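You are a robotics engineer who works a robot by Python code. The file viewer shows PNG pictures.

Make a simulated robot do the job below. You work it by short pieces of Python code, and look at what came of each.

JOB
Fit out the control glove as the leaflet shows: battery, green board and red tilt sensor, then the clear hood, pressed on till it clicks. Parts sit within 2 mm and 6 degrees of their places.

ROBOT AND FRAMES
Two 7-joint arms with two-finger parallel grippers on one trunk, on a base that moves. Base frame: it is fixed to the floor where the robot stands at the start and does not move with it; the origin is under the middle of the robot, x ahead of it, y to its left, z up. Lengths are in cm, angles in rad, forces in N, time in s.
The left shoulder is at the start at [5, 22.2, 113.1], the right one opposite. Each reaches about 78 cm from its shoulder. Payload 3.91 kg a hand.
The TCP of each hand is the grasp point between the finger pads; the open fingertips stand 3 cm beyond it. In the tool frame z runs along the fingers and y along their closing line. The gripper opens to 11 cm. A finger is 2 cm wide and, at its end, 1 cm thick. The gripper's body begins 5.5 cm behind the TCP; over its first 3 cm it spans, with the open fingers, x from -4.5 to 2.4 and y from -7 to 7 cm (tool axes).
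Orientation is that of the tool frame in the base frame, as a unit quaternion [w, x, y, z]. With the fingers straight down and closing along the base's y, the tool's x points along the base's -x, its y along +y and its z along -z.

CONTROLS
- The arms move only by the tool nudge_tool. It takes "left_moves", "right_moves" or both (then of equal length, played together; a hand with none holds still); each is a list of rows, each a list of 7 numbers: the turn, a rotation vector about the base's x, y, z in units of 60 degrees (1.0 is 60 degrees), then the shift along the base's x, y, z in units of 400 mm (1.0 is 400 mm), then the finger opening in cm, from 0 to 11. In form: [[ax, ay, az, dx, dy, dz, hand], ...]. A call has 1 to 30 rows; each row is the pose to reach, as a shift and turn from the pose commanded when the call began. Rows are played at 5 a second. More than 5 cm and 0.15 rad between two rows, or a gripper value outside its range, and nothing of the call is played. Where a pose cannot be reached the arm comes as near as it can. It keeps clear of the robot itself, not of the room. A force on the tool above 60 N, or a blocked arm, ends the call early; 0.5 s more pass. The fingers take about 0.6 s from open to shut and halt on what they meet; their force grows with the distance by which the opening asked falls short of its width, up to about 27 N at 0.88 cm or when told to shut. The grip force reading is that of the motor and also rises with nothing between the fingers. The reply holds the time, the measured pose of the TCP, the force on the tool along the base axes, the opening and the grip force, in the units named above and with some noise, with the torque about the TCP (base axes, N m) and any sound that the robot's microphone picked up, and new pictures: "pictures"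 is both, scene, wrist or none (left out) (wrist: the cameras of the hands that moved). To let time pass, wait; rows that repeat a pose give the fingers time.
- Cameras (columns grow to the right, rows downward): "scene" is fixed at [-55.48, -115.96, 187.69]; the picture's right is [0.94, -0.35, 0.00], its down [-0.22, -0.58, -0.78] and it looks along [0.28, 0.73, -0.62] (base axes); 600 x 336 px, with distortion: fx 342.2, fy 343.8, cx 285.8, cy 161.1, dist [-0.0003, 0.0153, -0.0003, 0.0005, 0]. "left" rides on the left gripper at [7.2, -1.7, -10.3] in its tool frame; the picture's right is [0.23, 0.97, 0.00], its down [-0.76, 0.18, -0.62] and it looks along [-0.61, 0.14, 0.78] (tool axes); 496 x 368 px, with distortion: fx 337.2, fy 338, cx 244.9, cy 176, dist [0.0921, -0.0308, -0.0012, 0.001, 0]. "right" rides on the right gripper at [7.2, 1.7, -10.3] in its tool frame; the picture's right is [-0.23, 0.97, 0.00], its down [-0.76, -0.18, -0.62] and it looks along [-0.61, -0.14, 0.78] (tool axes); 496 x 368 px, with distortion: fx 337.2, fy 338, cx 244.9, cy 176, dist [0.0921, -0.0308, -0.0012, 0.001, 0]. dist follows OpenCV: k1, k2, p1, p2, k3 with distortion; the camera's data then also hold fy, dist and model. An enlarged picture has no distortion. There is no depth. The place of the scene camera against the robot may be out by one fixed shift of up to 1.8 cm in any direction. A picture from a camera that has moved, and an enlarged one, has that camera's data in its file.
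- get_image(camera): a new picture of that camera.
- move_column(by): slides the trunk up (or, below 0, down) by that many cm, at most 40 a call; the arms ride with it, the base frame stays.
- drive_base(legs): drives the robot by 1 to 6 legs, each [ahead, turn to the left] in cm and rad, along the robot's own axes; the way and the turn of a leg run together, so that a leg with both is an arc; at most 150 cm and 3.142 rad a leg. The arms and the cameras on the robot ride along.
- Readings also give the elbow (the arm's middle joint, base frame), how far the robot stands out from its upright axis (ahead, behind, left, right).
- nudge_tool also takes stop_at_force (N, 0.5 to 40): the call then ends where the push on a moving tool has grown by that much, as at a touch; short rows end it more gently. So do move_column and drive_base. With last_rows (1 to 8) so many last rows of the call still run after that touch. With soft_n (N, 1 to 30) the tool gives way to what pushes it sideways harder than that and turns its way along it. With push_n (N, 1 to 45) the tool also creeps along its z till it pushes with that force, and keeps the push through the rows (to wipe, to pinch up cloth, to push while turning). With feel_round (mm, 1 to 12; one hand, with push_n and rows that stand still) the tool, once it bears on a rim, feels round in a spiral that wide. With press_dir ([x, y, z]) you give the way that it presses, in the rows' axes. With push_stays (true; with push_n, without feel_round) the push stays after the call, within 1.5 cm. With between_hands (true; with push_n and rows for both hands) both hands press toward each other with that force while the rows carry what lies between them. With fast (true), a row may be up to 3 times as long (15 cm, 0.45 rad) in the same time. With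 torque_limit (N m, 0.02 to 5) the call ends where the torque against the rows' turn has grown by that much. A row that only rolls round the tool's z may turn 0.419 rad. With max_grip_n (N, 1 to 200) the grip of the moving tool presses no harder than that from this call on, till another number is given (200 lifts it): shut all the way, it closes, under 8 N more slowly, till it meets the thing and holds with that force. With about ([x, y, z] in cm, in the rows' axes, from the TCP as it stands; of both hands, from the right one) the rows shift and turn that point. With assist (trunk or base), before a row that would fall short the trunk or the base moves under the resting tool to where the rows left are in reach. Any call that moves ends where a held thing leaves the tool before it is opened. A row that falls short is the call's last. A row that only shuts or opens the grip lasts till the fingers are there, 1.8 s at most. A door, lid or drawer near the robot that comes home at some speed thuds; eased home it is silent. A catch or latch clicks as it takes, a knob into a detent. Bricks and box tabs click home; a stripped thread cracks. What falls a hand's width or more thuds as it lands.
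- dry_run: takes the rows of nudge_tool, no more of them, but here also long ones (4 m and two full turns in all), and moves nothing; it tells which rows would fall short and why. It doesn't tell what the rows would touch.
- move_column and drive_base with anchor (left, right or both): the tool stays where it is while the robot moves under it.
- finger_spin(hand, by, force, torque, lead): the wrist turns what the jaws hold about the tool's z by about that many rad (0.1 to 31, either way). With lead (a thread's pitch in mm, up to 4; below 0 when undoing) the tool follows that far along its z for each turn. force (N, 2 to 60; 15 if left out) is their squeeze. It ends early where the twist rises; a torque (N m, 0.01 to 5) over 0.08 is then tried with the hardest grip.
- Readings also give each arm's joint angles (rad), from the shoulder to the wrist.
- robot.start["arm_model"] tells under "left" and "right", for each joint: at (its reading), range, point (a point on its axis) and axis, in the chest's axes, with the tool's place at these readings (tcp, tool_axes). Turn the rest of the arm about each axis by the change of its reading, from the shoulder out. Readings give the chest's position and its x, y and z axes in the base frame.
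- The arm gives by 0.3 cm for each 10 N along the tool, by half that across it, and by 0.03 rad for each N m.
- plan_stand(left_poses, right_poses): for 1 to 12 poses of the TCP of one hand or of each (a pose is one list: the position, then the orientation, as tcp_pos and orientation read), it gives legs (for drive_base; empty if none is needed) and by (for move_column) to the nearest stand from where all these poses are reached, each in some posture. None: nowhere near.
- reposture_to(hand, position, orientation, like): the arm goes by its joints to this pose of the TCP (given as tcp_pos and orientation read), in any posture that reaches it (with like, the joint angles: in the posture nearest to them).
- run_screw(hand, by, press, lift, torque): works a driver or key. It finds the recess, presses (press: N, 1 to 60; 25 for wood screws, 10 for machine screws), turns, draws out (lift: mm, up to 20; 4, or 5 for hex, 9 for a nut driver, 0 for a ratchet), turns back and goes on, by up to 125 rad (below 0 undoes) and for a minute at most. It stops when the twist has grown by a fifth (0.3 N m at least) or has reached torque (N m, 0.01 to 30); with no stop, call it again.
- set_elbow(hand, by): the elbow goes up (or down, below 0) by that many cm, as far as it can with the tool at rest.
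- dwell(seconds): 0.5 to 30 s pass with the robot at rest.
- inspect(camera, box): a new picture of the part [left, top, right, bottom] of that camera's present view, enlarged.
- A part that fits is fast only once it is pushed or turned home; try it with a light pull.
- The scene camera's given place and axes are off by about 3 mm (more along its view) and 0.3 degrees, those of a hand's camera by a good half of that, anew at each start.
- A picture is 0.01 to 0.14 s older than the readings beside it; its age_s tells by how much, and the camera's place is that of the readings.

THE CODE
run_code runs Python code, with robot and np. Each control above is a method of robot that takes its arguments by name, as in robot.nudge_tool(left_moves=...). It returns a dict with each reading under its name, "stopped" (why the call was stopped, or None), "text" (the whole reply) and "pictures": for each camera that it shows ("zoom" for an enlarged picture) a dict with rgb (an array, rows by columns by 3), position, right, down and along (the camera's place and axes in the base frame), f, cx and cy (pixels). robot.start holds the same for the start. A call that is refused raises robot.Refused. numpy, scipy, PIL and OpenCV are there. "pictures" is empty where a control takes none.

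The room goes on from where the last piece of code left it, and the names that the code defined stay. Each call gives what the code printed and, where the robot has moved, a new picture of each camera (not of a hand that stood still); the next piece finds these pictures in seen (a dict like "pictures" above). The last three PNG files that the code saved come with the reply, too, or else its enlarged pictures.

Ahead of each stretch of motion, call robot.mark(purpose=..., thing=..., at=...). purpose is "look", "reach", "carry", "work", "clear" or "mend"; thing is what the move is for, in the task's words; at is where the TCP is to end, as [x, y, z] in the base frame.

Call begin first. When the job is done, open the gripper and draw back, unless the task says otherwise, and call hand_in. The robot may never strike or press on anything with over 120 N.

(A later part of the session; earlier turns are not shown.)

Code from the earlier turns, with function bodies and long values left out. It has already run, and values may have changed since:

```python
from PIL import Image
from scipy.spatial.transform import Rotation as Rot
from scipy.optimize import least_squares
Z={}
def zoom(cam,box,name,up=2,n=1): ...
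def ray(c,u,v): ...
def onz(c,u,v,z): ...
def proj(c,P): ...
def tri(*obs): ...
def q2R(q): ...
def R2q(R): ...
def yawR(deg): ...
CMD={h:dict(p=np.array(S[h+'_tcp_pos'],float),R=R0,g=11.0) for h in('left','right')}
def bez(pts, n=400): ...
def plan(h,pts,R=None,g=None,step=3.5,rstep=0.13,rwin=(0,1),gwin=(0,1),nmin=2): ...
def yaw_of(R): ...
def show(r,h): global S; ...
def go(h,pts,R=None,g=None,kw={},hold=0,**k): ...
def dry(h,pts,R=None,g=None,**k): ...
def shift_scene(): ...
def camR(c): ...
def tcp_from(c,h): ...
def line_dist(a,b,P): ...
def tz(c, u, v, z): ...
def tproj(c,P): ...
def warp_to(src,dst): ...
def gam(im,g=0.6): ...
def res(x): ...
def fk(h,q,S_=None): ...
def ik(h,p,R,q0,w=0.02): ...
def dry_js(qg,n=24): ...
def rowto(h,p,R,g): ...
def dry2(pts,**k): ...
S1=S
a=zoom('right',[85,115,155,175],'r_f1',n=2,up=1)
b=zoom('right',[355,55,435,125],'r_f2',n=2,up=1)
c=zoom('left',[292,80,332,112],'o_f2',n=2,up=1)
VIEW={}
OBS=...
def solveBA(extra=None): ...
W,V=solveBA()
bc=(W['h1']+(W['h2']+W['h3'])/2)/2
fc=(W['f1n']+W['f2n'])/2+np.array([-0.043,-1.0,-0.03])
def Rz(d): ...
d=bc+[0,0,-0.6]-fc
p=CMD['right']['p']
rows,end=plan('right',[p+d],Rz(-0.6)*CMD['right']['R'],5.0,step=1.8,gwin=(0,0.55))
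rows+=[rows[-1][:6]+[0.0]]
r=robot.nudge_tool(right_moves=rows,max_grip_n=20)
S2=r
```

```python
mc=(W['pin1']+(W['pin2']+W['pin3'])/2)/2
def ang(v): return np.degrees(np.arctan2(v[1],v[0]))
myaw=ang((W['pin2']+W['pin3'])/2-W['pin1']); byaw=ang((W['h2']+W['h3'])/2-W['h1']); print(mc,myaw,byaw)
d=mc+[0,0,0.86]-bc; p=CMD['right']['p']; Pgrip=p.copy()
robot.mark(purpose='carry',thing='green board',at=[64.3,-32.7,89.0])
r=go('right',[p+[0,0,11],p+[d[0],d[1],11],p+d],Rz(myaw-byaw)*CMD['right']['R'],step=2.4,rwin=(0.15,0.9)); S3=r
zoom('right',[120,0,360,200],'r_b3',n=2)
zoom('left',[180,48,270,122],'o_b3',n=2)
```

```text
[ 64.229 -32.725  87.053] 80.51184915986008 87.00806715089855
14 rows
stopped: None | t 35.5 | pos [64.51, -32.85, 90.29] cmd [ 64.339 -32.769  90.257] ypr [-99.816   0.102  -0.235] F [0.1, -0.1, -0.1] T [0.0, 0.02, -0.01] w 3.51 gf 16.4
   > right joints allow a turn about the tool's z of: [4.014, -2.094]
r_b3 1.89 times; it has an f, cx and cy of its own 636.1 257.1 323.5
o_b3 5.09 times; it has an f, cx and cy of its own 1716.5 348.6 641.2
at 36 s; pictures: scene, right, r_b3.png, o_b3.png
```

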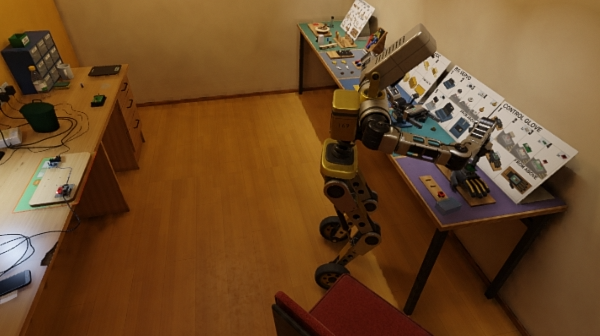

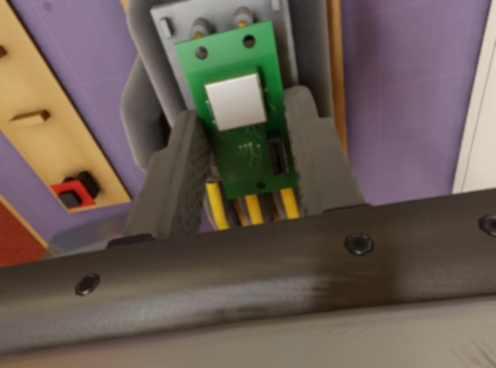

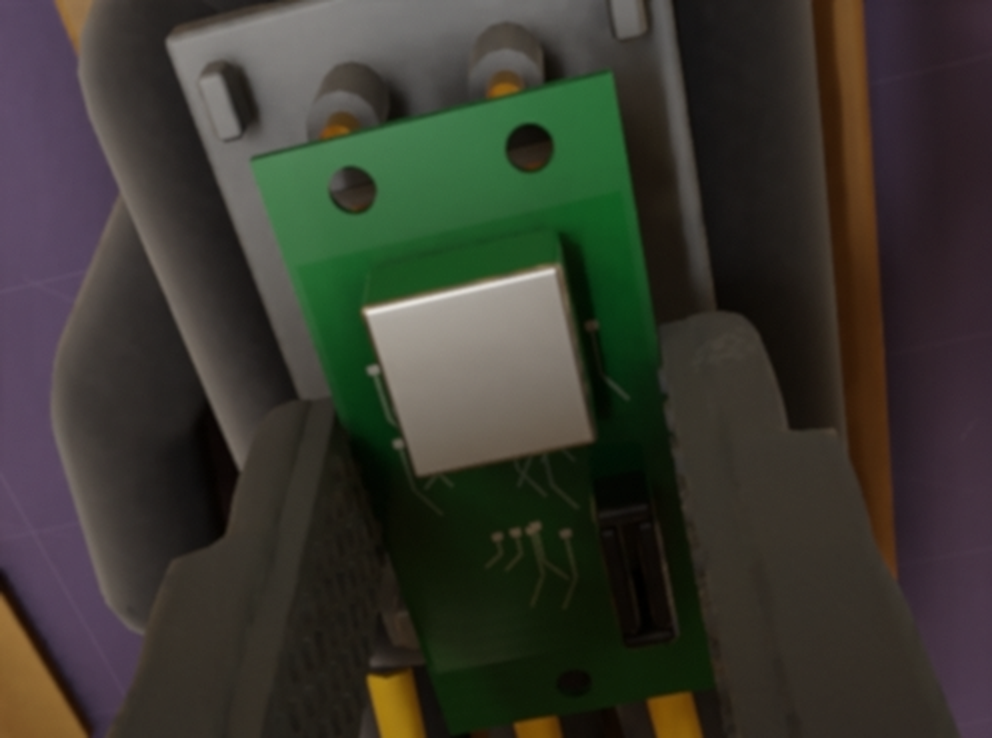

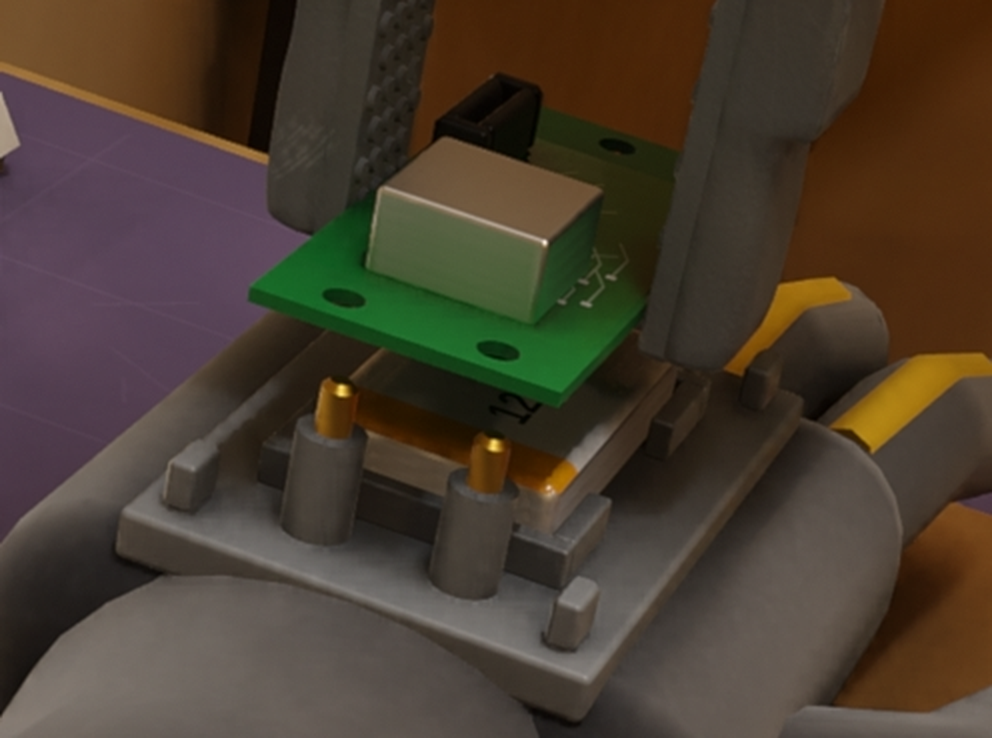

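```python
zoom('right',[145,0,295,75],'r_b4',n=2)
zoom('left',[186,58,250,112],'o_b4',n=2)
```

```text
r_b4 3.35 times; it has an f, cx and cy of its own 1129.5 329.9 631.1
o_b4 6.96 times; it has an f, cx and cy of its own 2348.4 434.3 810.5
at 36 s; pictures: r_b4.png, o_b4.png
```

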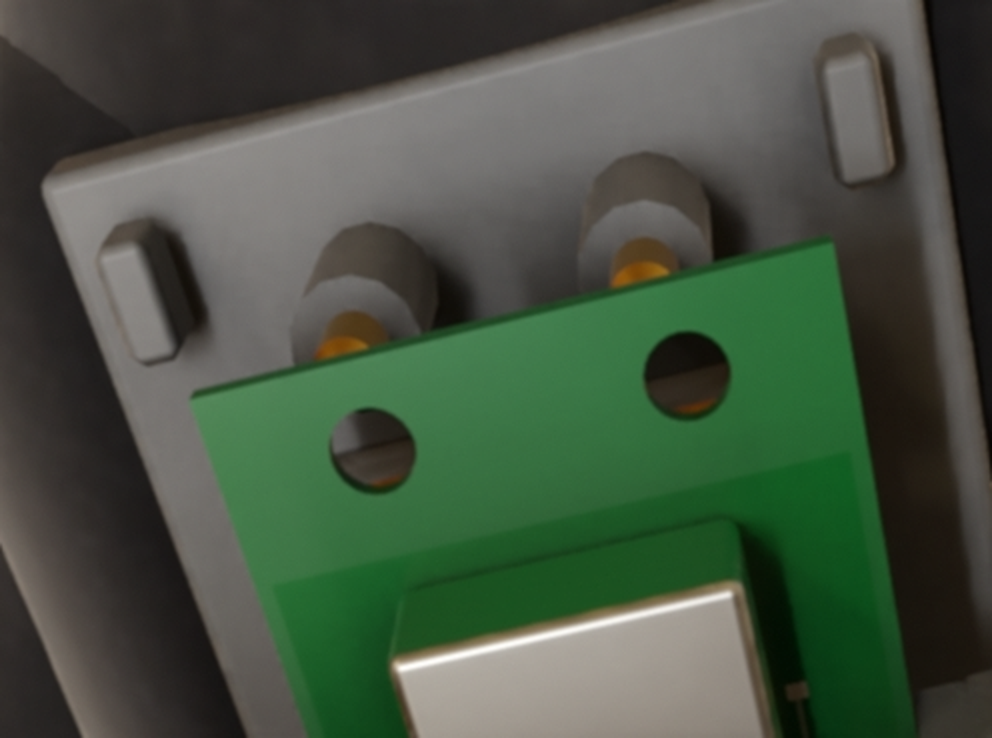

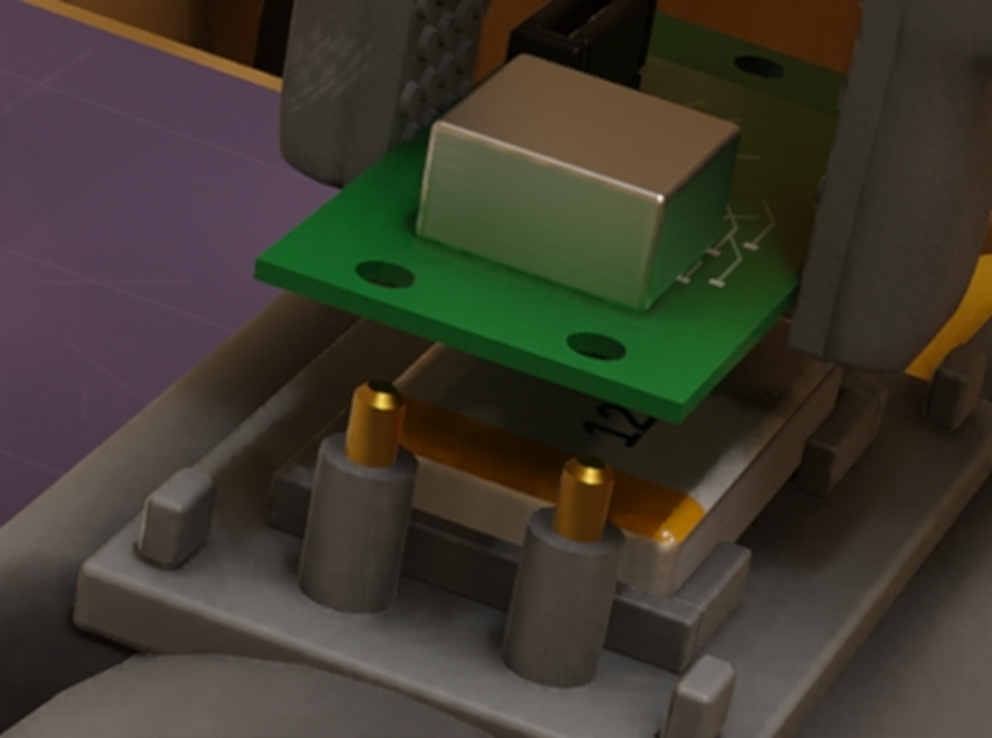

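```python
# mount frame: origin at pin centre on the plate's top, X across (to +x), Y along (to the wrist)
zpl=np.mean([W[k][2] for k in('m1','m2','m3','m4')])
MO=np.array([mc[0],mc[1],zpl]); MR=Rz(myaw-90)
def toM(P): return MR.inv().apply(np.array(P)-MO)
def frM(P): return MR.apply(np.array(P,float))+MO
BR=Rz(byaw-90)
BM={k:BR.inv().apply(W[k]-bc) for k in 'h1 h2 h3 c1 c2 c3 c4 pA pB pC pD pE pF can1 can2 can3 can4'.split()}
for k in 'pin1 pin2 pin3 q1 q2 q3 m1 m2 m3 m4 w1 w2'.split(): print(k,toM(W[k]))
for k in BM: print(k,BM[k])
for i in '123': W['Q'+i]=np.r_[W['pin'+i][:2],W['q'+i][2]]
dRr=camR(Z['r_b1']).inv()*V['R1'][1]   # right camera's mount correction
def nrm(n,uv): return np.array([(uv[0]-Z[n]['cx'])/Z[n]['f'],(uv[1]-Z[n]['cy'])/Z[n]['f']])
def fitpart(model,part_obs,fix_obs,p0,rname,tilt=0.004):
    Pr,Rr=Z[rname]['position'],camR(Z[rname])*dRr; Po,Ro=V['O']
    def cams(x): return {'right':(Pr+x[6:9],Rot.from_rotvec(x[9:12])*Rr),'left':(Po+x[12:15],Rot.from_rotvec(x[15:18])*Ro),'scene':V['SC']}
    def f(x):
        C=cams(x); e=[]
        for lst,isp in((part_obs,1),(fix_obs,0)):
            for k,n,uv in lst:
                X=frM(Rot.from_rotvec(x[3:6]).apply(model[k])+x[:3]) if isp else W[k]
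                P,R=C[Z[n]['cam']]; d=R.inv().apply(X-P); e+=list((d[:2]/d[2]-nrm(n,uv))*min(Z[n]['f'],5000)/2)
        return np.r_[e,x[3:5]/tilt,x[6:9]/0.2,x[9:12]/0.003,x[12:15]/0.03,x[15:18]/0.001]
    s=least_squares(f,np.r_[p0,np.zeros(15)],loss='soft_l1'); n=len(part_obs)+len(fix_obs)
    e=s.fun[:2*n].reshape(-1,2); cov=np.linalg.inv(s.jac.T@s.jac)
    print('pos in mount',s.x[:3],'rot deg',np.degrees(s.x[3:6]),'sd',np.sqrt(np.diag(cov))[:3],np.degrees(np.sqrt(np.diag(cov))[3:6]))
    print('cam corr',s.x[6:9],np.degrees(s.x[9:12]),s.x[12:15],'rms',np.sqrt((e**2).mean()),[(o[0],o[1],e[j].round(1)) for j,o in enumerate(part_obs+fix_obs) if np.abs(e[j]).max()>1.5])
    return s.x,cams(s.x)
po=[('h2','r_b4',(373,450)),('h3','r_b4',(687,375)),('c3','r_b4',(191,401)),('c4','r_b4',(834,246)),('h1','r_b3',(574,682)),('c1','r_b3',(450,731)),('pA','r_b4',(797,691)),('pB','r_b3',(566,534)),('pC','r_b3',(497,537)),('pD','r_b3',(399,444)),('pE','r_b3',(374,370)),
('h1','o_b4',(759,66)),('h2','o_b4',(596,346)),('h3','o_b4',(385,274)),('c3','o_b4',(686,402)),('c4','o_b4',(257,259)),('pD','o_b4',(751,245)),('pE','o_b4',(717,283)),('can3','o_b4',(662,199)),('can1','o_b4',(742,125))]
fo=[('pin2','o_b4',(590,461)),('pin3','o_b4',(380,385)),('m4','o_b4',(82,565)),('m3','o_b3',(587,686)),('m3','r_b4',(40,185)),('Q2','r_b4',(356,343)),('Q3','r_b4',(645,267))]
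x,C=fitpart(BM,po,fo,[0,0,2.7],'r_b4')
```

```text
pin1 [-0.    -3.408  1.827]
pin2 [-0.909  3.412  1.833]
pin3 [0.909 3.404 1.833]
q1 [ 0.005 -3.413  1.233]
q2 [-0.862  3.404  1.225]
q3 [0.922 3.401 1.235]
m1 [-2.802 -4.488 -0.008]
m2 [ 2.785 -4.497  0.002]
m3 [-2.805  4.5   -0.004]
m4 [2.774 4.483 0.01 ]
w1 [-1.567 -2.563  0.518]
w2 [ 1.566 -2.565  0.522]
h1 [-0.    -3.411 -0.001]
h2 [-0.902  3.407 -0.002]
h3 [0.902 3.414 0.004]
c1 [-1.784 -3.9    0.01 ]
c2 [ 1.79  -3.902  0.003]
c3 [-1.771  3.9    0.015]
c4 [1.783 3.901 0.009]
pA [1.148 1.467 0.008]
pB [ 0.358 -1.074  0.012]
pC [-0.45  -0.928  0.011]
pD [-1.251  0.558  0.011]
pE [-1.259  1.505  0.009]
pF [0.334 0.197 0.015]
can1 [-0.98   0.632  0.974]
can2 [0.987 0.627 0.981]
can3 [-0.967  2.596  0.977]
can4 [0.993 2.605 0.996]
pos in mount [ 0.157 -0.198  2.685] rot deg [-0.038  0.447 -0.505] sd [0.011 0.015 0.017] [0.136 0.33  0.142]
cam corr [-0.035 -0.11   0.117] [-0.047 -0.005 -0.02 ] [ 0.    -0.006 -0.002] rms 1.037008249020857 [('c3', 'r_b4', array([ 1.9, -0.6])), ('c4', 'r_b4', array([-2.6, -0. ])), ('c3', 'o_b4', array([-3.6, -0.5])), ('c4', 'o_b4', array([ 0.9, -1.6])), ('m3', 'o_b3', array([ 1.6, -2.4])), ('m3', 'r_b4', array([-1.2, -1.8])), ('Q3', 'r_b4', array([1.4, 2.5]))]
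at 36 s; pictures: none, as the robot has not moved
```

```python
for k,v in dict(c1=(-1.8,-3.9),c2=(1.8,-3.9),c3=(-1.8,3.9),c4=(1.8,3.9)).items(): BM[k]=np.array([*v,0.005])
x,C=fitpart(BM,po,fo,[0,0,2.7],'r_b4')
d=MR.apply([-x[0],-x[1],-0.5]); p=CMD['right']['p']
r=go('right',[p+d],Rz(-np.degrees(x[5]))*CMD['right']['R'],step=0.3); S4=r
zoom('right',[120,0,360,200],'r_b5',n=2)
zoom('right',[145,0,295,75],'r_b6',n=2)
zoom('left',[186,62,256,120],'o_b6',n=2)
```

```text
pos in mount [ 0.159 -0.204  2.684] rot deg [-0.032  0.504 -0.518] sd [0.011 0.014 0.017] [0.133 0.342 0.14 ]
cam corr [-0.034 -0.118  0.143] [-0.001 -0.016 -0.016] [ 0.    -0.002 -0.002] rms 0.8186898231495385 [('c3', 'o_b4', array([-1.9,  0.5])), ('c4', 'o_b4', array([ 0. , -1.8])), ('m3', 'o_b3', array([ 1.6, -2.4])), ('m3', 'r_b4', array([-0.8, -1.8])), ('Q3', 'r_b4', array([1.3, 2.4]))]
2 rows
stopped: None | t 36.2 | pos [64.11, -32.59, 89.72] cmd [ 64.216 -32.541  89.757] ypr [-99.245   0.175  -0.148] F [-0.2, 0.7, -0.1] T [-0.01, -0.04, 0.03] w 3.51 gf 16.4
   > right joints allow a turn about the tool's z of: [4.189, -2.094]
r_b5 1.89 times; it has an f, cx and cy of its own 636.1 257.1 323.5
r_b6 3.35 times; it has an f, cx and cy of its own 1129.5 329.9 631.1
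o_b6 6.48 times; it has an f, cx and cy of its own 2184.2 402.0 728.6
at 36 s; pictures: scene, right, r_b5.png, r_b6.png, o_b6.png
```

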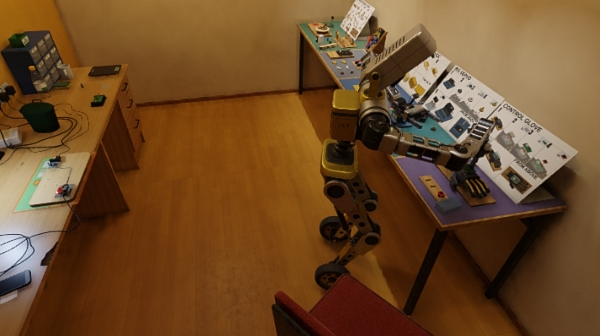

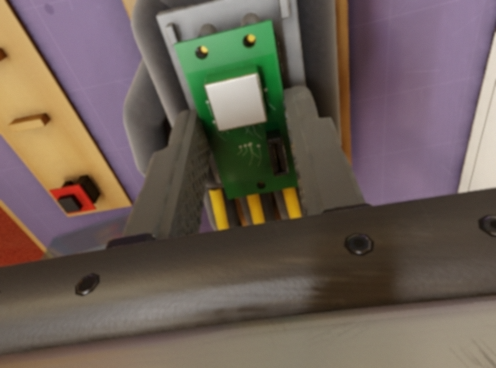

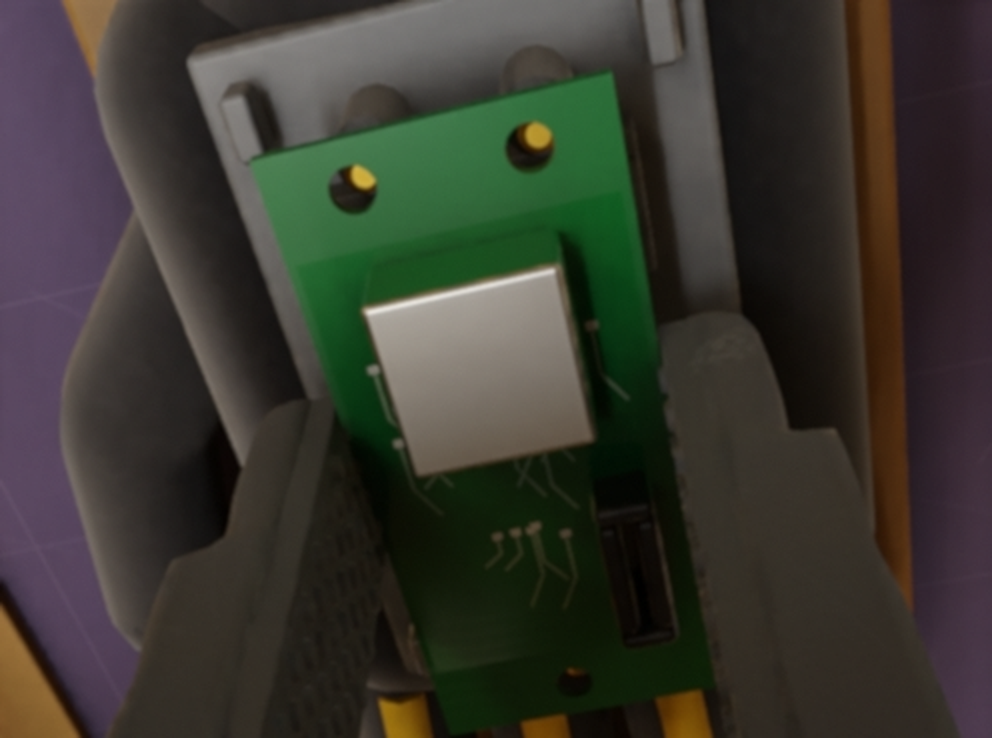

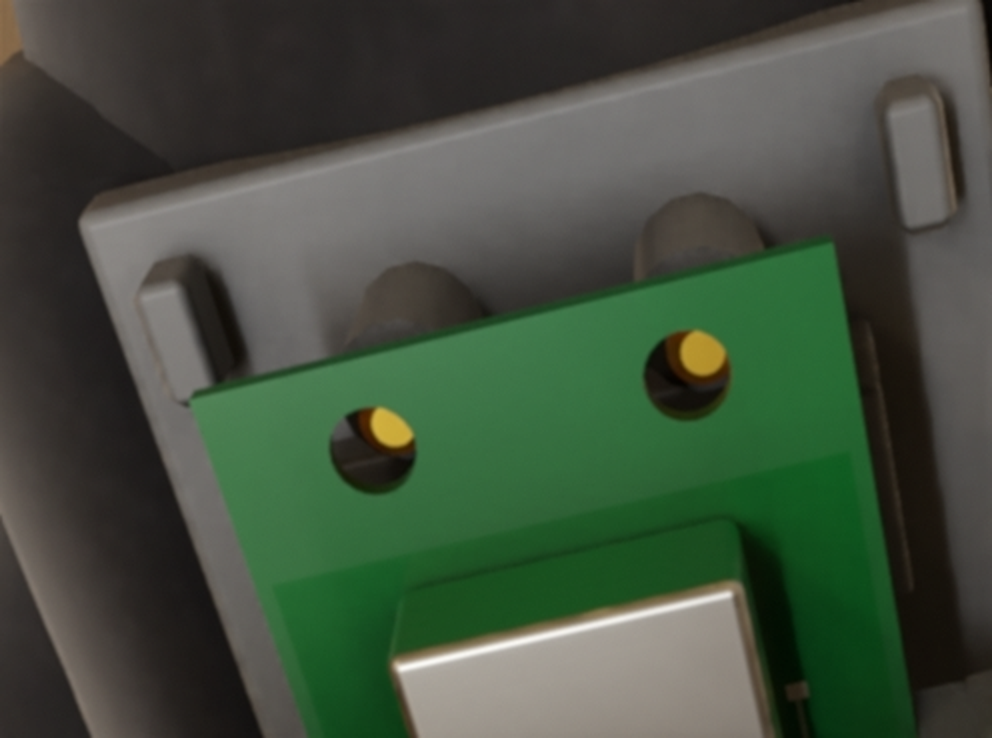

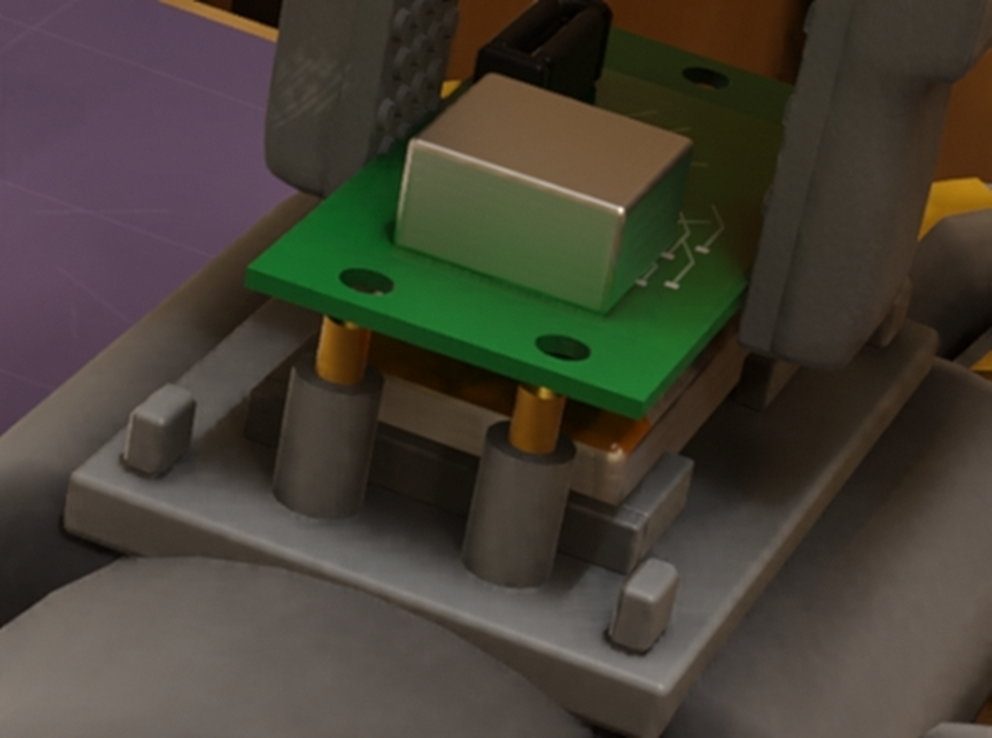

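```python
po=[('h2','r_b6',(373,450)),('h3','r_b6',(687,375)),('c3','r_b6',(191,401)),('c4','r_b6',(834,246)),('h1','r_b5',(574,682)),('c1','r_b5',(450,731)),('pA','r_b6',(797,691)),('pB','r_b5',(566,534)),('pC','r_b5',(497,537)),('pD','r_b5',(399,444)),('pE','r_b5',(374,370)),
('h1','o_b6',(705,77)),('h2','o_b6',(563,347)),('h3','o_b6',(366,281)),('c3','o_b6',(647,401)),('c4','o_b6',(248,267)),('pD','o_b6',(703,249)),('pE','o_b6',(672,285)),('can3','o_b6',(623,210)),('can1','o_b6',(694,141))]
fo=[('m4','o_b6',(71,474)),('m3','o_b6',(667,694)),('m1','o_b6',(939,333)),('m3','r_b6',(78,221)),('pin2','r_b6',(393,424)),('pin3','r_b6',(703,353))]
x,C=fitpart(BM,po,fo,[0,0,2.2],'r_b6')
for k,pk in(('h1','pin1'),('h2','pin2'),('h3','pin3')): print(Rot.from_rotvec(x[3:6]).apply(BM[k])+x[:3]-toM(W[pk]))
for s_ in (S2,S3,S4):
    p_,R_,_=fk('right',np.array(s_['right_joint angles']),s_); print(p_,yaw_of(R_),s_['right_tcp_pos'],s_['chest position'])
for n in('r_b2','r_b4','r_b6'): print(tcp_from(n,'right')[0])
```

```text
pos in mount [-0.096 -0.009  2.159] rot deg [0.014 0.393 0.056] sd [0.011 0.012 0.018] [0.137 0.32  0.142]
cam corr [-0.009 -0.045  0.044] [0.073 0.021 0.039] [ 0.002 -0.002  0.   ] rms 0.5516020184389961 [('c3', 'o_b6', array([-1.8,  0.1]))]
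[-0.093 -0.011  0.329]
[-0.093 -0.015  0.331]
[-0.106  0.002  0.323]
[ 48.984 -29.496  82.265] [-93.101   0.105  -0.181] [48.94, -29.56, 82.4] [21.0, -5.47, 112.98]
[ 64.525 -32.854  90.3  ] [-99.888   0.098  -0.093] [64.51, -32.85, 90.29] [21.0, -5.47, 112.99]
[ 64.275 -32.589  89.687] [-99.265   0.159  -0.09 ] [64.11, -32.59, 89.72] [21.0, -5.47, 112.98]
[ 48.822 -29.531  82.295]
[ 64.399 -32.713  90.211]
[ 64.152 -32.56   89.792]
at 36 s; pictures: none, as the robot has not moved
```

```python
def rel(h,steps,g=None,**kw):
    # steps: shifts in the mount frame from the commanded pose
    g=CMD[h]['g'] if g is None else g
    rows=[[0.,0.,0.,*[float(v) for v in MR.apply(s)/40],g] for s in steps]
    r=robot.nudge_tool(**{h+'_moves':rows},**kw)
    if r['stopped']: CMD[h]=dict(p=np.array(r[h+'_tcp_pos'],float),R=q2R(r[h+'_orientation']),g=g)
    else: CMD[h]['p']=CMD[h]['p']+MR.apply(steps[-1]); CMD[h]['g']=g
    show(r,h); print('fk',fk(h,np.array(r[h+'_joint angles']),r)[0]); return r
r=rel('right',[[0.075,0.005,-0.05],[0.075,0.005,-0.15],[0.075,0.005,-0.35],[0.075,0.005,-0.6],[0.075,0.005,-0.8],[0.075,0.005,-0.95]],stop_at_force=7)
zoom('right',[120,0,360,200],'r_b7',n=2)
zoom('left',[186,62,256,120],'o_b7',n=2)
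```

```text
stopped: None | t 37.6 | pos [64.33, -32.61, 89.09] cmd [ 64.291 -32.548  88.807] ypr [-99.332   0.013  -0.162] F [-1.4, -3.1, 5.2] T [0.02, -0.03, 0.0] w 3.51 gf 16.1
   > right joints allow a turn about the tool's z of: [4.014, -2.094]
fk [ 64.265 -32.651  88.972]
r_b7 1.89 times; it has an f, cx and cy of its own 636.1 257.1 323.5
o_b7 6.48 times; it has an f, cx and cy of its own 2184.2 402.0 728.6
at 38 s; pictures: scene, right, left, r_b7.png, o_b7.png
```

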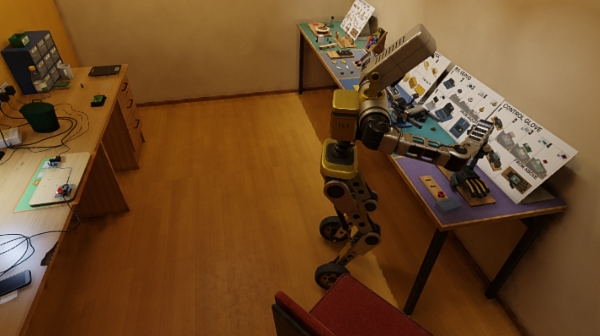

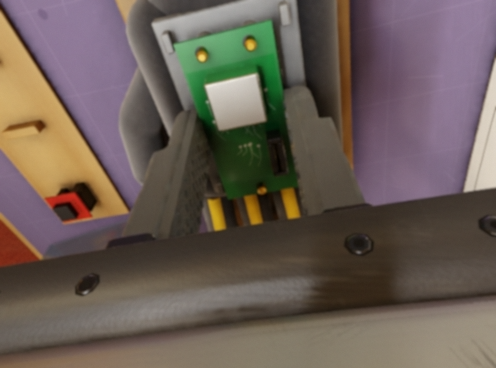

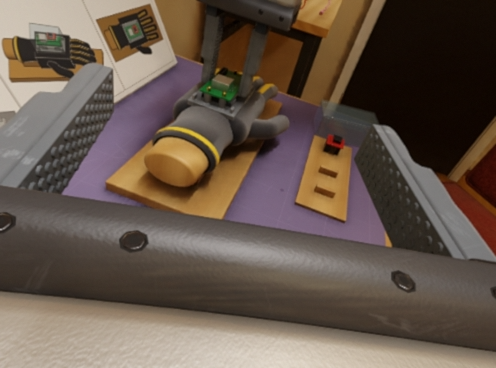

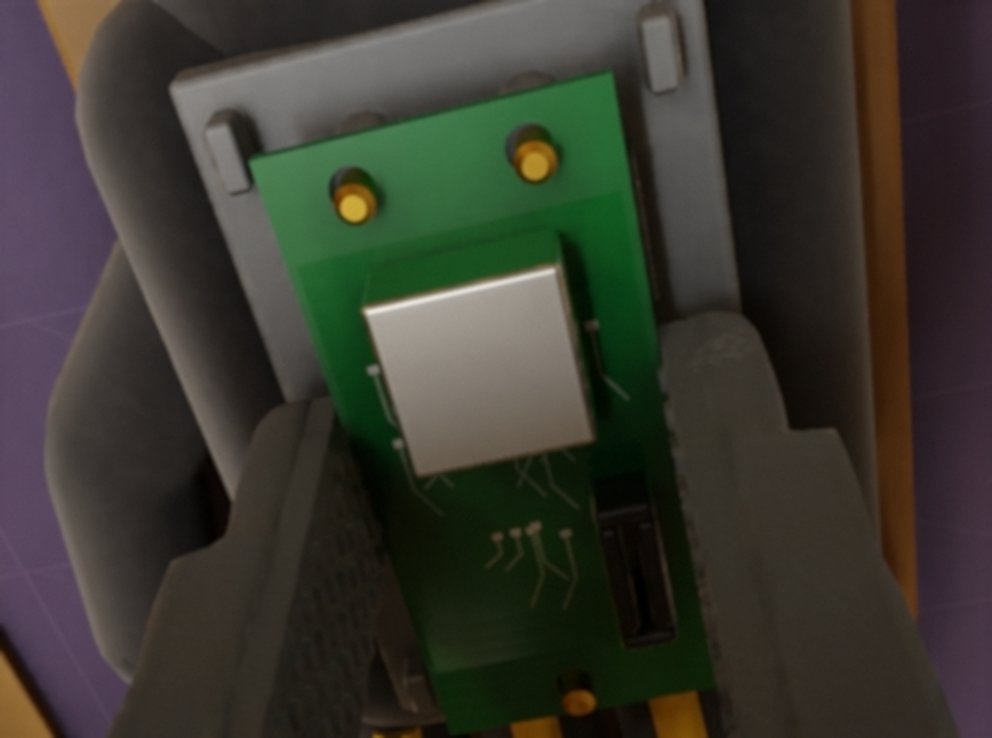

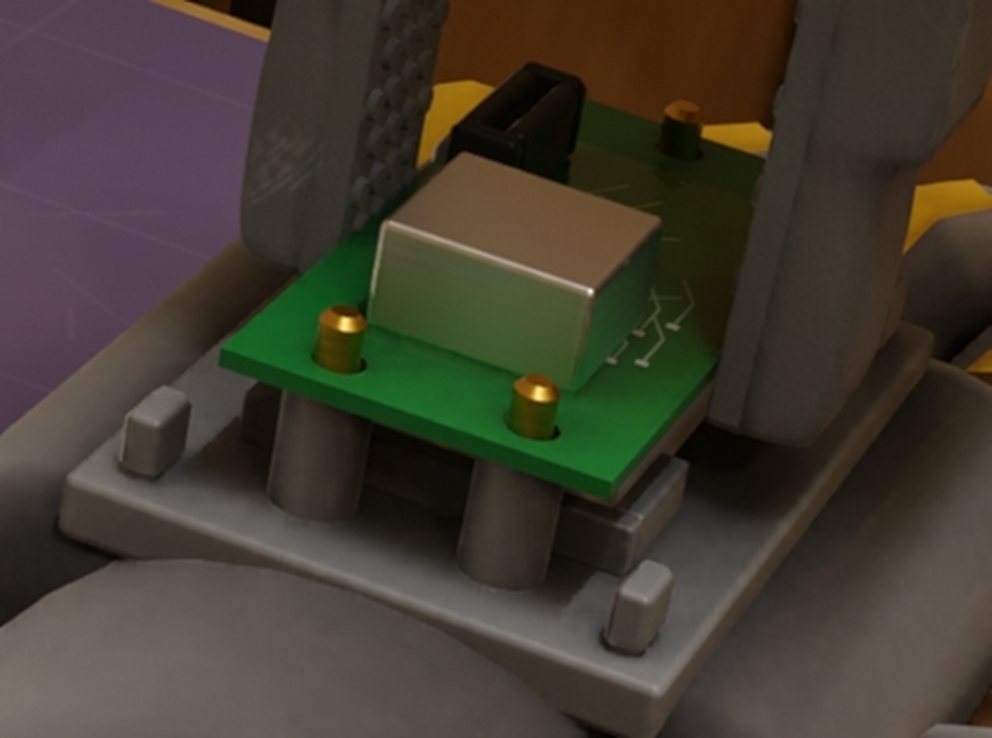

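```python
po=[('h2','r_b6',(373,450)),('h3','r_b6',(687,375)),('c3','r_b7',(251,162)),('c4','r_b7',(613,74)),('h1','r_b5',(574,682)),('c1','r_b5',(450,731)),('pA','r_b6',(797,691)),('pB','r_b5',(566,534)),('pC','r_b5',(497,537)),('pD','r_b5',(399,444)),('pE','r_b5',(374,370)),
('c3','o_b7',(616,481)),('c4','o_b7',(222,347)),('pD','o_b7',(673,326)),('pE','o_b7',(642,363)),('can3','o_b7',(593,290)),('can1','o_b7',(663,219))]
fo=[('m4','o_b7',(65,477)),('m3','o_b7',(662,696)),('m1','o_b7',(935,335)),('m3','r_b7',(170,87)),('pin2','r_b7',(354,206)),('pin3','r_b7',(535,165)),('pin1','r_b7',(580,706)),('pin1','o_b7',(684,105)),('pin2','o_b7',(537,380)),('pin3','o_b7',(344,310))]
x,C=fitpart(BM,po,fo,[0,0,1.4],'r_b7')
robot.mark(purpose='work',thing='green board',at=[64.3,-32.6,89.0])
r=rel('right',[[-0.01,-0.02,-0.1],[-0.01,-0.04,-0.2]])
```

```text
pos in mount [-0.05   0.043  1.425] rot deg [ 0.051  0.226 -0.033] sd [0.012 0.017 0.018] [0.184 0.308 0.193]
cam corr [ 0.006 -0.02   0.106] [0.037 0.019 0.112] [-0.013 -0.011  0.004] rms 0.6069231305647103 [('c3', 'o_b7', array([-1.8,  0.1])), ('c4', 'o_b7', array([-0.1, -1.6]))]
stopped: None | t 38.2 | pos [64.33, -32.61, 89.08] cmd [ 64.275 -32.586  88.607] ypr [-99.245  -0.236  -0.1  ] F [1.1, -2.1, 8.4] T [-0.06, -0.07, -0.02] w 3.51 gf 15.9
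   > right joints allow a turn about the tool's z of: [4.014, -2.094]
fk [ 64.258 -32.576  88.99 ]
at 38 s; pictures: scene
```

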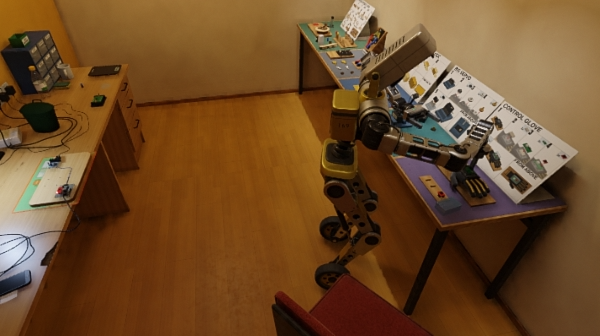

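```python
def rayV(n,uv,cam=None):
    P,R=V[VIEW[n]] if cam is None else cam
    d=R.apply(np.r_[nrm(n,uv),1]); return P,d/np.linalg.norm(d)
def triV(*obs):
    A=np.zeros((3,3));b=np.zeros(3);rs=[rayV(*o) for o in obs]
    for o,d in rs:
        M=np.eye(3)-np.outer(d,d);A+=M;b+=M@o
    P=np.linalg.solve(A,b); return P,np.array([np.linalg.norm(np.cross(P-o,d)) for o,d in rs])
def onzV(n,uv,z,cam=None):
    o,d=rayV(n,uv,cam); return o+d*(z-o[2])/d[2]
scn=np.mean([W['s%d'%i] for i in(1,2,3,4)],0); syaw=ang(W['s3']+W['s4']-W['s1']-W['s2']); SR=Rz(syaw-90); print(scn,syaw,ang(W['s2']+W['s4']-W['s1']-W['s3'])+90)
SM={k:SR.inv().apply(W[k]-scn) for k in 's1 s2 s3 s4 d1 d6'.split()}
for k,o in dict(k1=[('r_sens',(346,385)),('o_sens',(699,213)),('r_s1',(375,612))],k2=[('r_sens',(363,567)),('o_sens',(515,150)),('r_s1',(582,595))],k3=[('r_sens',(582,373)),('o_sens',(683,316)),('r_s1',(354,422))],k4=[('r_sens',(596,552)),('o_sens',(500,250)),('r_s1',(566,403))]).items():
    P,e=triV(*o); W[k]=P; SM[k]=SR.inv().apply(P-scn); print(k,SM[k],e)
for k in 's1 s2 s3 s4 d1 d6'.split(): print(k,SM[k])
for k,o in dict(a=[('r_b1',(581,383)),('o_board',(418,369)),('l_board',(638,366))],b=[('r_b1',(642,373)),('o_board',(376,359)),('l_board',(594,361))],c=[('r_b1',(616,567)),('o_board',(417,298)),('l_board',(709,213))],d=[('r_b1',(675,556)),('o_board',(377,289)),('l_board',(665,205))]).items():
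    P,e=triV(*o); print(k,BR.inv().apply(P-bc),e)
print('fk S1 - tip',fk('right',np.array(S1['right_joint angles']),S1)[0]-fc)
zoom('right',[255,130,300,185],'r_sock',n=4); Image.fromarray(gam(Z['r_sock']['rgb'],0.45)).save('r_sock.png')
zoom('left',[210,62,240,84],'o_sock',n=4); Image.fromarray(gam(Z['o_sock']['rgb'],0.45)).save('o_sock.png')
Image.fromarray(gam(Z['r_b1']['rgb'],0.5)[330:590,500:760]).resize((1040,1040),Image.LANCZOS).save('a.png')
```

```text
[ 47.66  -37.56   80.423] 80.3689671693583 80.37264507972279
k1 [-0.697 -0.685  0.606] [0.002 0.005 0.005]
k2 [ 0.492 -0.692  0.586] [0.003 0.002 0.004]
k3 [-0.685  0.686  0.603] [0.007 0.008 0.013]
k4 [0.483 0.687 0.597] [0.014 0.007 0.018]
s1 [-1.194 -1.287  0.01 ]
s2 [ 1.194 -1.299 -0.005]
s3 [-1.2    1.287  0.002]
s4 [ 1.2    1.299 -0.007]
d1 [ 0.8   -0.712  0.103]
d6 [0.8   0.695 0.098]
a [ 0.837 -0.421  0.868] [0.077 0.053 0.043]
b [ 1.433 -0.428  0.847] [0.044 0.029 0.025]
c [ 0.81  -2.416  0.774] [0.028 0.023 0.019]
d [ 1.402 -2.433  0.736] [0.021 0.021 0.01 ]
fk S1 - tip [0.149 0.041 2.899]
r_sock 6.73 times; it has an f, cx and cy of its own 2268.4 29.3 308.1
o_sock 15.66 times; it has an f, cx and cy of its own 5279.9 557.6 1777.9
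at 38 s; pictures: r_sock.png, o_sock.png, a.png
```

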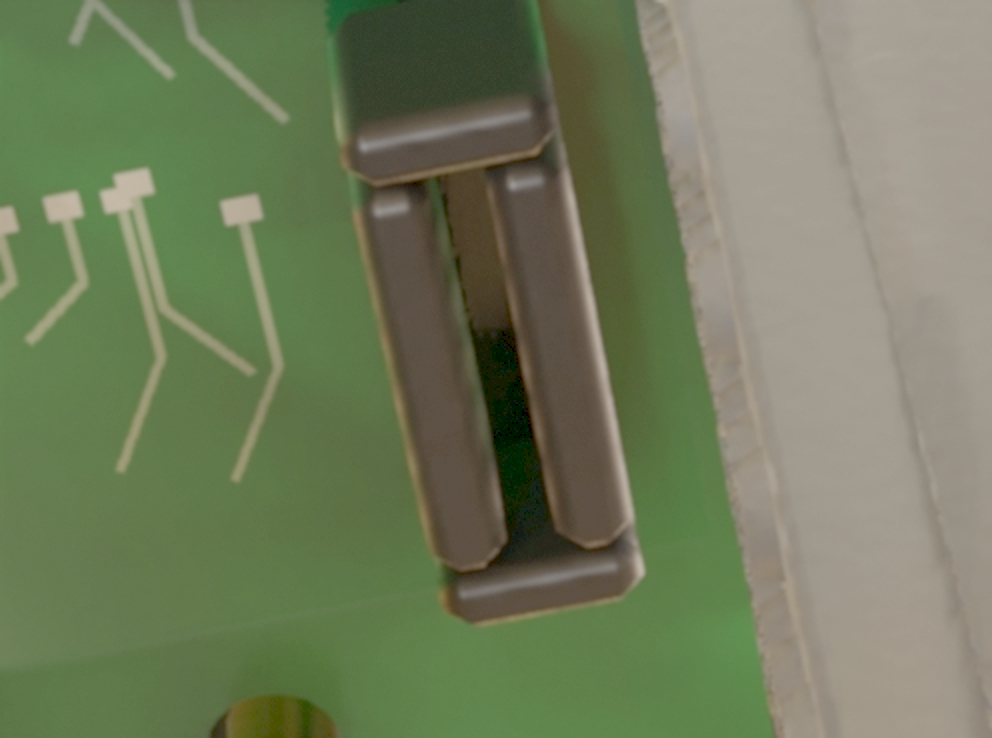

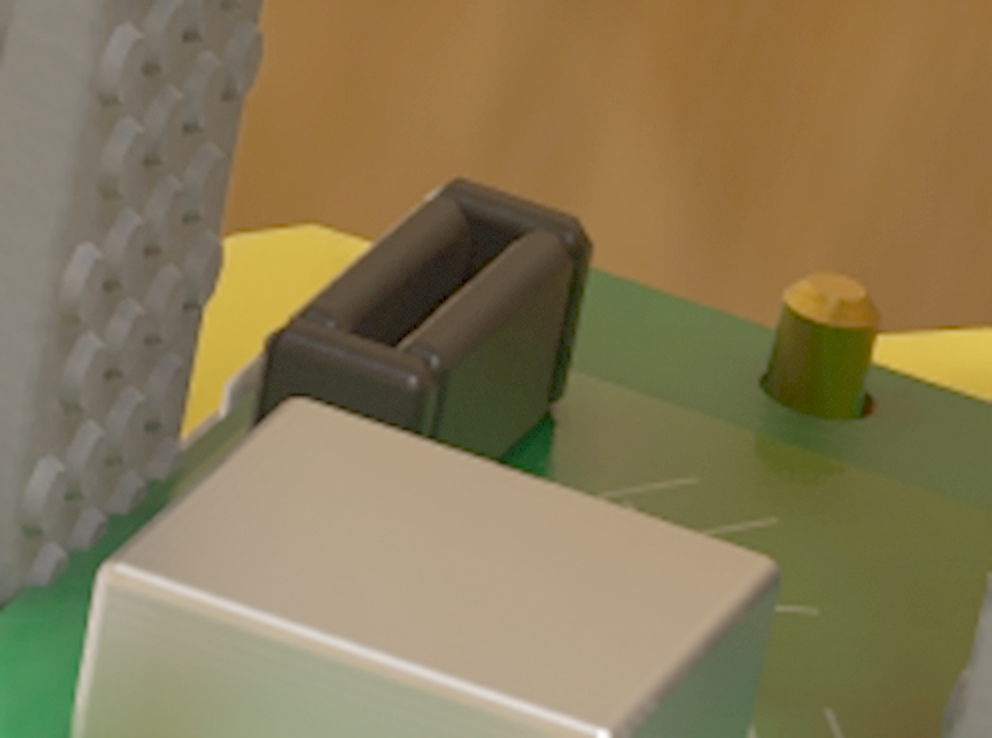

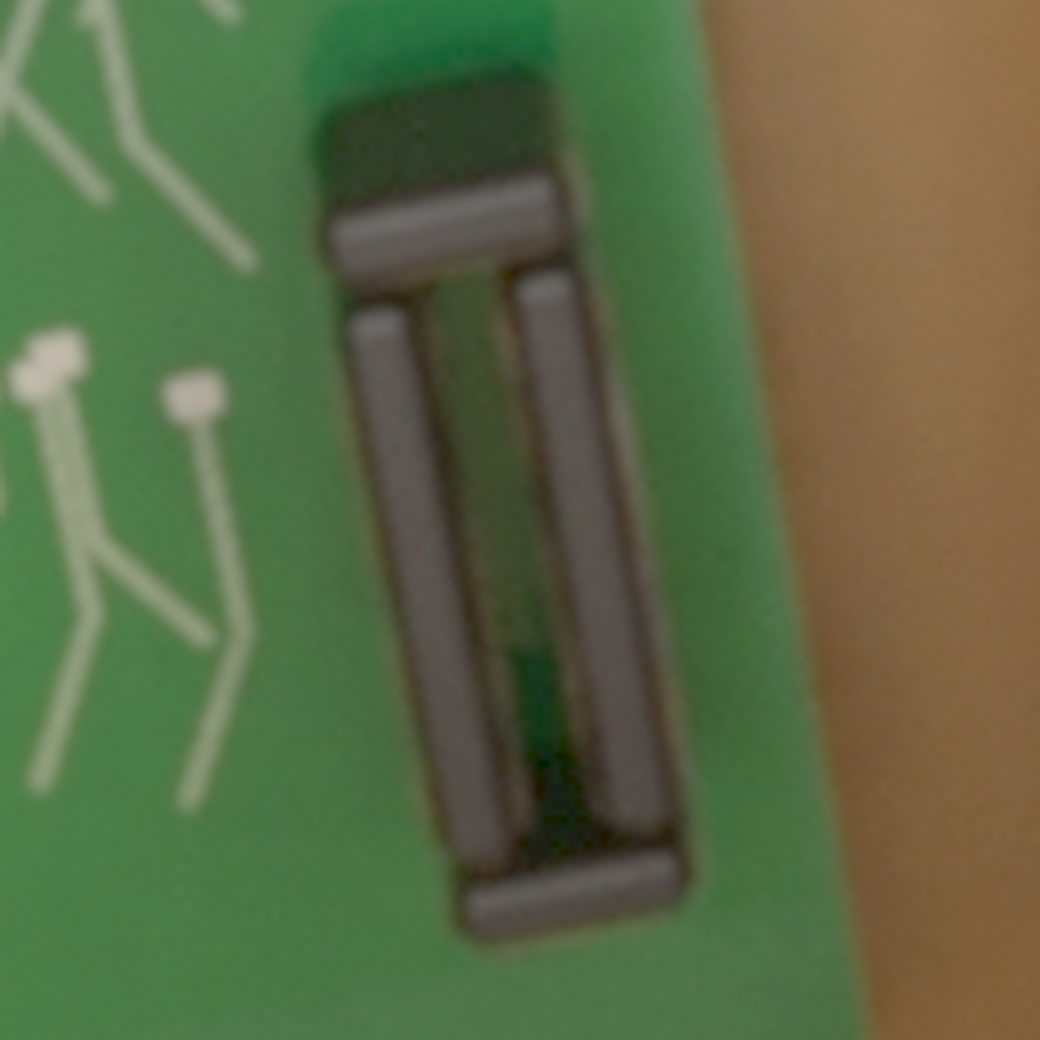

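```python
robot.mark(purpose='clear',thing='green board',at=[64.3,-32.6,92])
rows=[[0,0,0,0,0,0.3/40,0.0],[0,0,0,0,0,0.3/40,5.0]]
r=robot.nudge_tool(right_moves=rows); CMD['right']['p']=CMD['right']['p']+[0,0,0.3]; CMD['right']['g']=5.0; show(r,'right')
if r['right_gripper_width']>4.5:
    robot.mark(purpose='reach',thing='red tilt sensor',at=[47.65,-37.5,83.4])
    p=CMD['right']['p']
    r=go('right',[p+[0,0,3],p+[0,0,5],[47.65,-37.5,93],[47.65,-37.5,85.0]],Rz(-0.2)*CMD['right']['R'],2.8,step=2.8,gwin=(0.35,0.8)); S5=r
    zoom('right',[170,50,320,165],'r_s2',n=2); Image.fromarray(gam(Z['r_s2']['rgb'])).save('r_s2.png')
    zoom('left',[310,110,375,165],'o_s2',n=2)
    zoom('left',[186,62,256,120],'o_b8',n=2)
```

```text
stopped: None | t 38.9 | pos [64.21, -32.56, 88.9] cmd [ 64.275 -32.586  88.907] ypr [-99.245   0.     -0.   ] F [0.2, 0.1, 0.8] T [0.0, 0.02, -0.02] w 5.01 gf 0.2
   > right joints allow a turn about the tool's z of: [4.014, -2.094]
13 rows
stopped: None | t 41.8 | pos [47.71, -37.59, 84.81] cmd [ 47.65 -37.5   85.  ] ypr [-99.245   0.074   0.087] F [0.8, -0.3, -0.2] T [0.02, 0.0, 0.02] w 2.98 gf 0.0
   > right joints allow a turn about the tool's z of: [3.84, -2.269]
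r_s2 3.26 times; it has an f, cx and cy of its own 1098.4 247.7 404.2
o_s2 6.77 times; it has an f, cx and cy of its own 2281.9 -404.9 441.8
o_b8 6.48 times; it has an f, cx and cy of its own 2184.2 402.0 728.6
at 42 s; pictures: scene, right, left, r_s2.png, o_s2.png, o_b8.png
```

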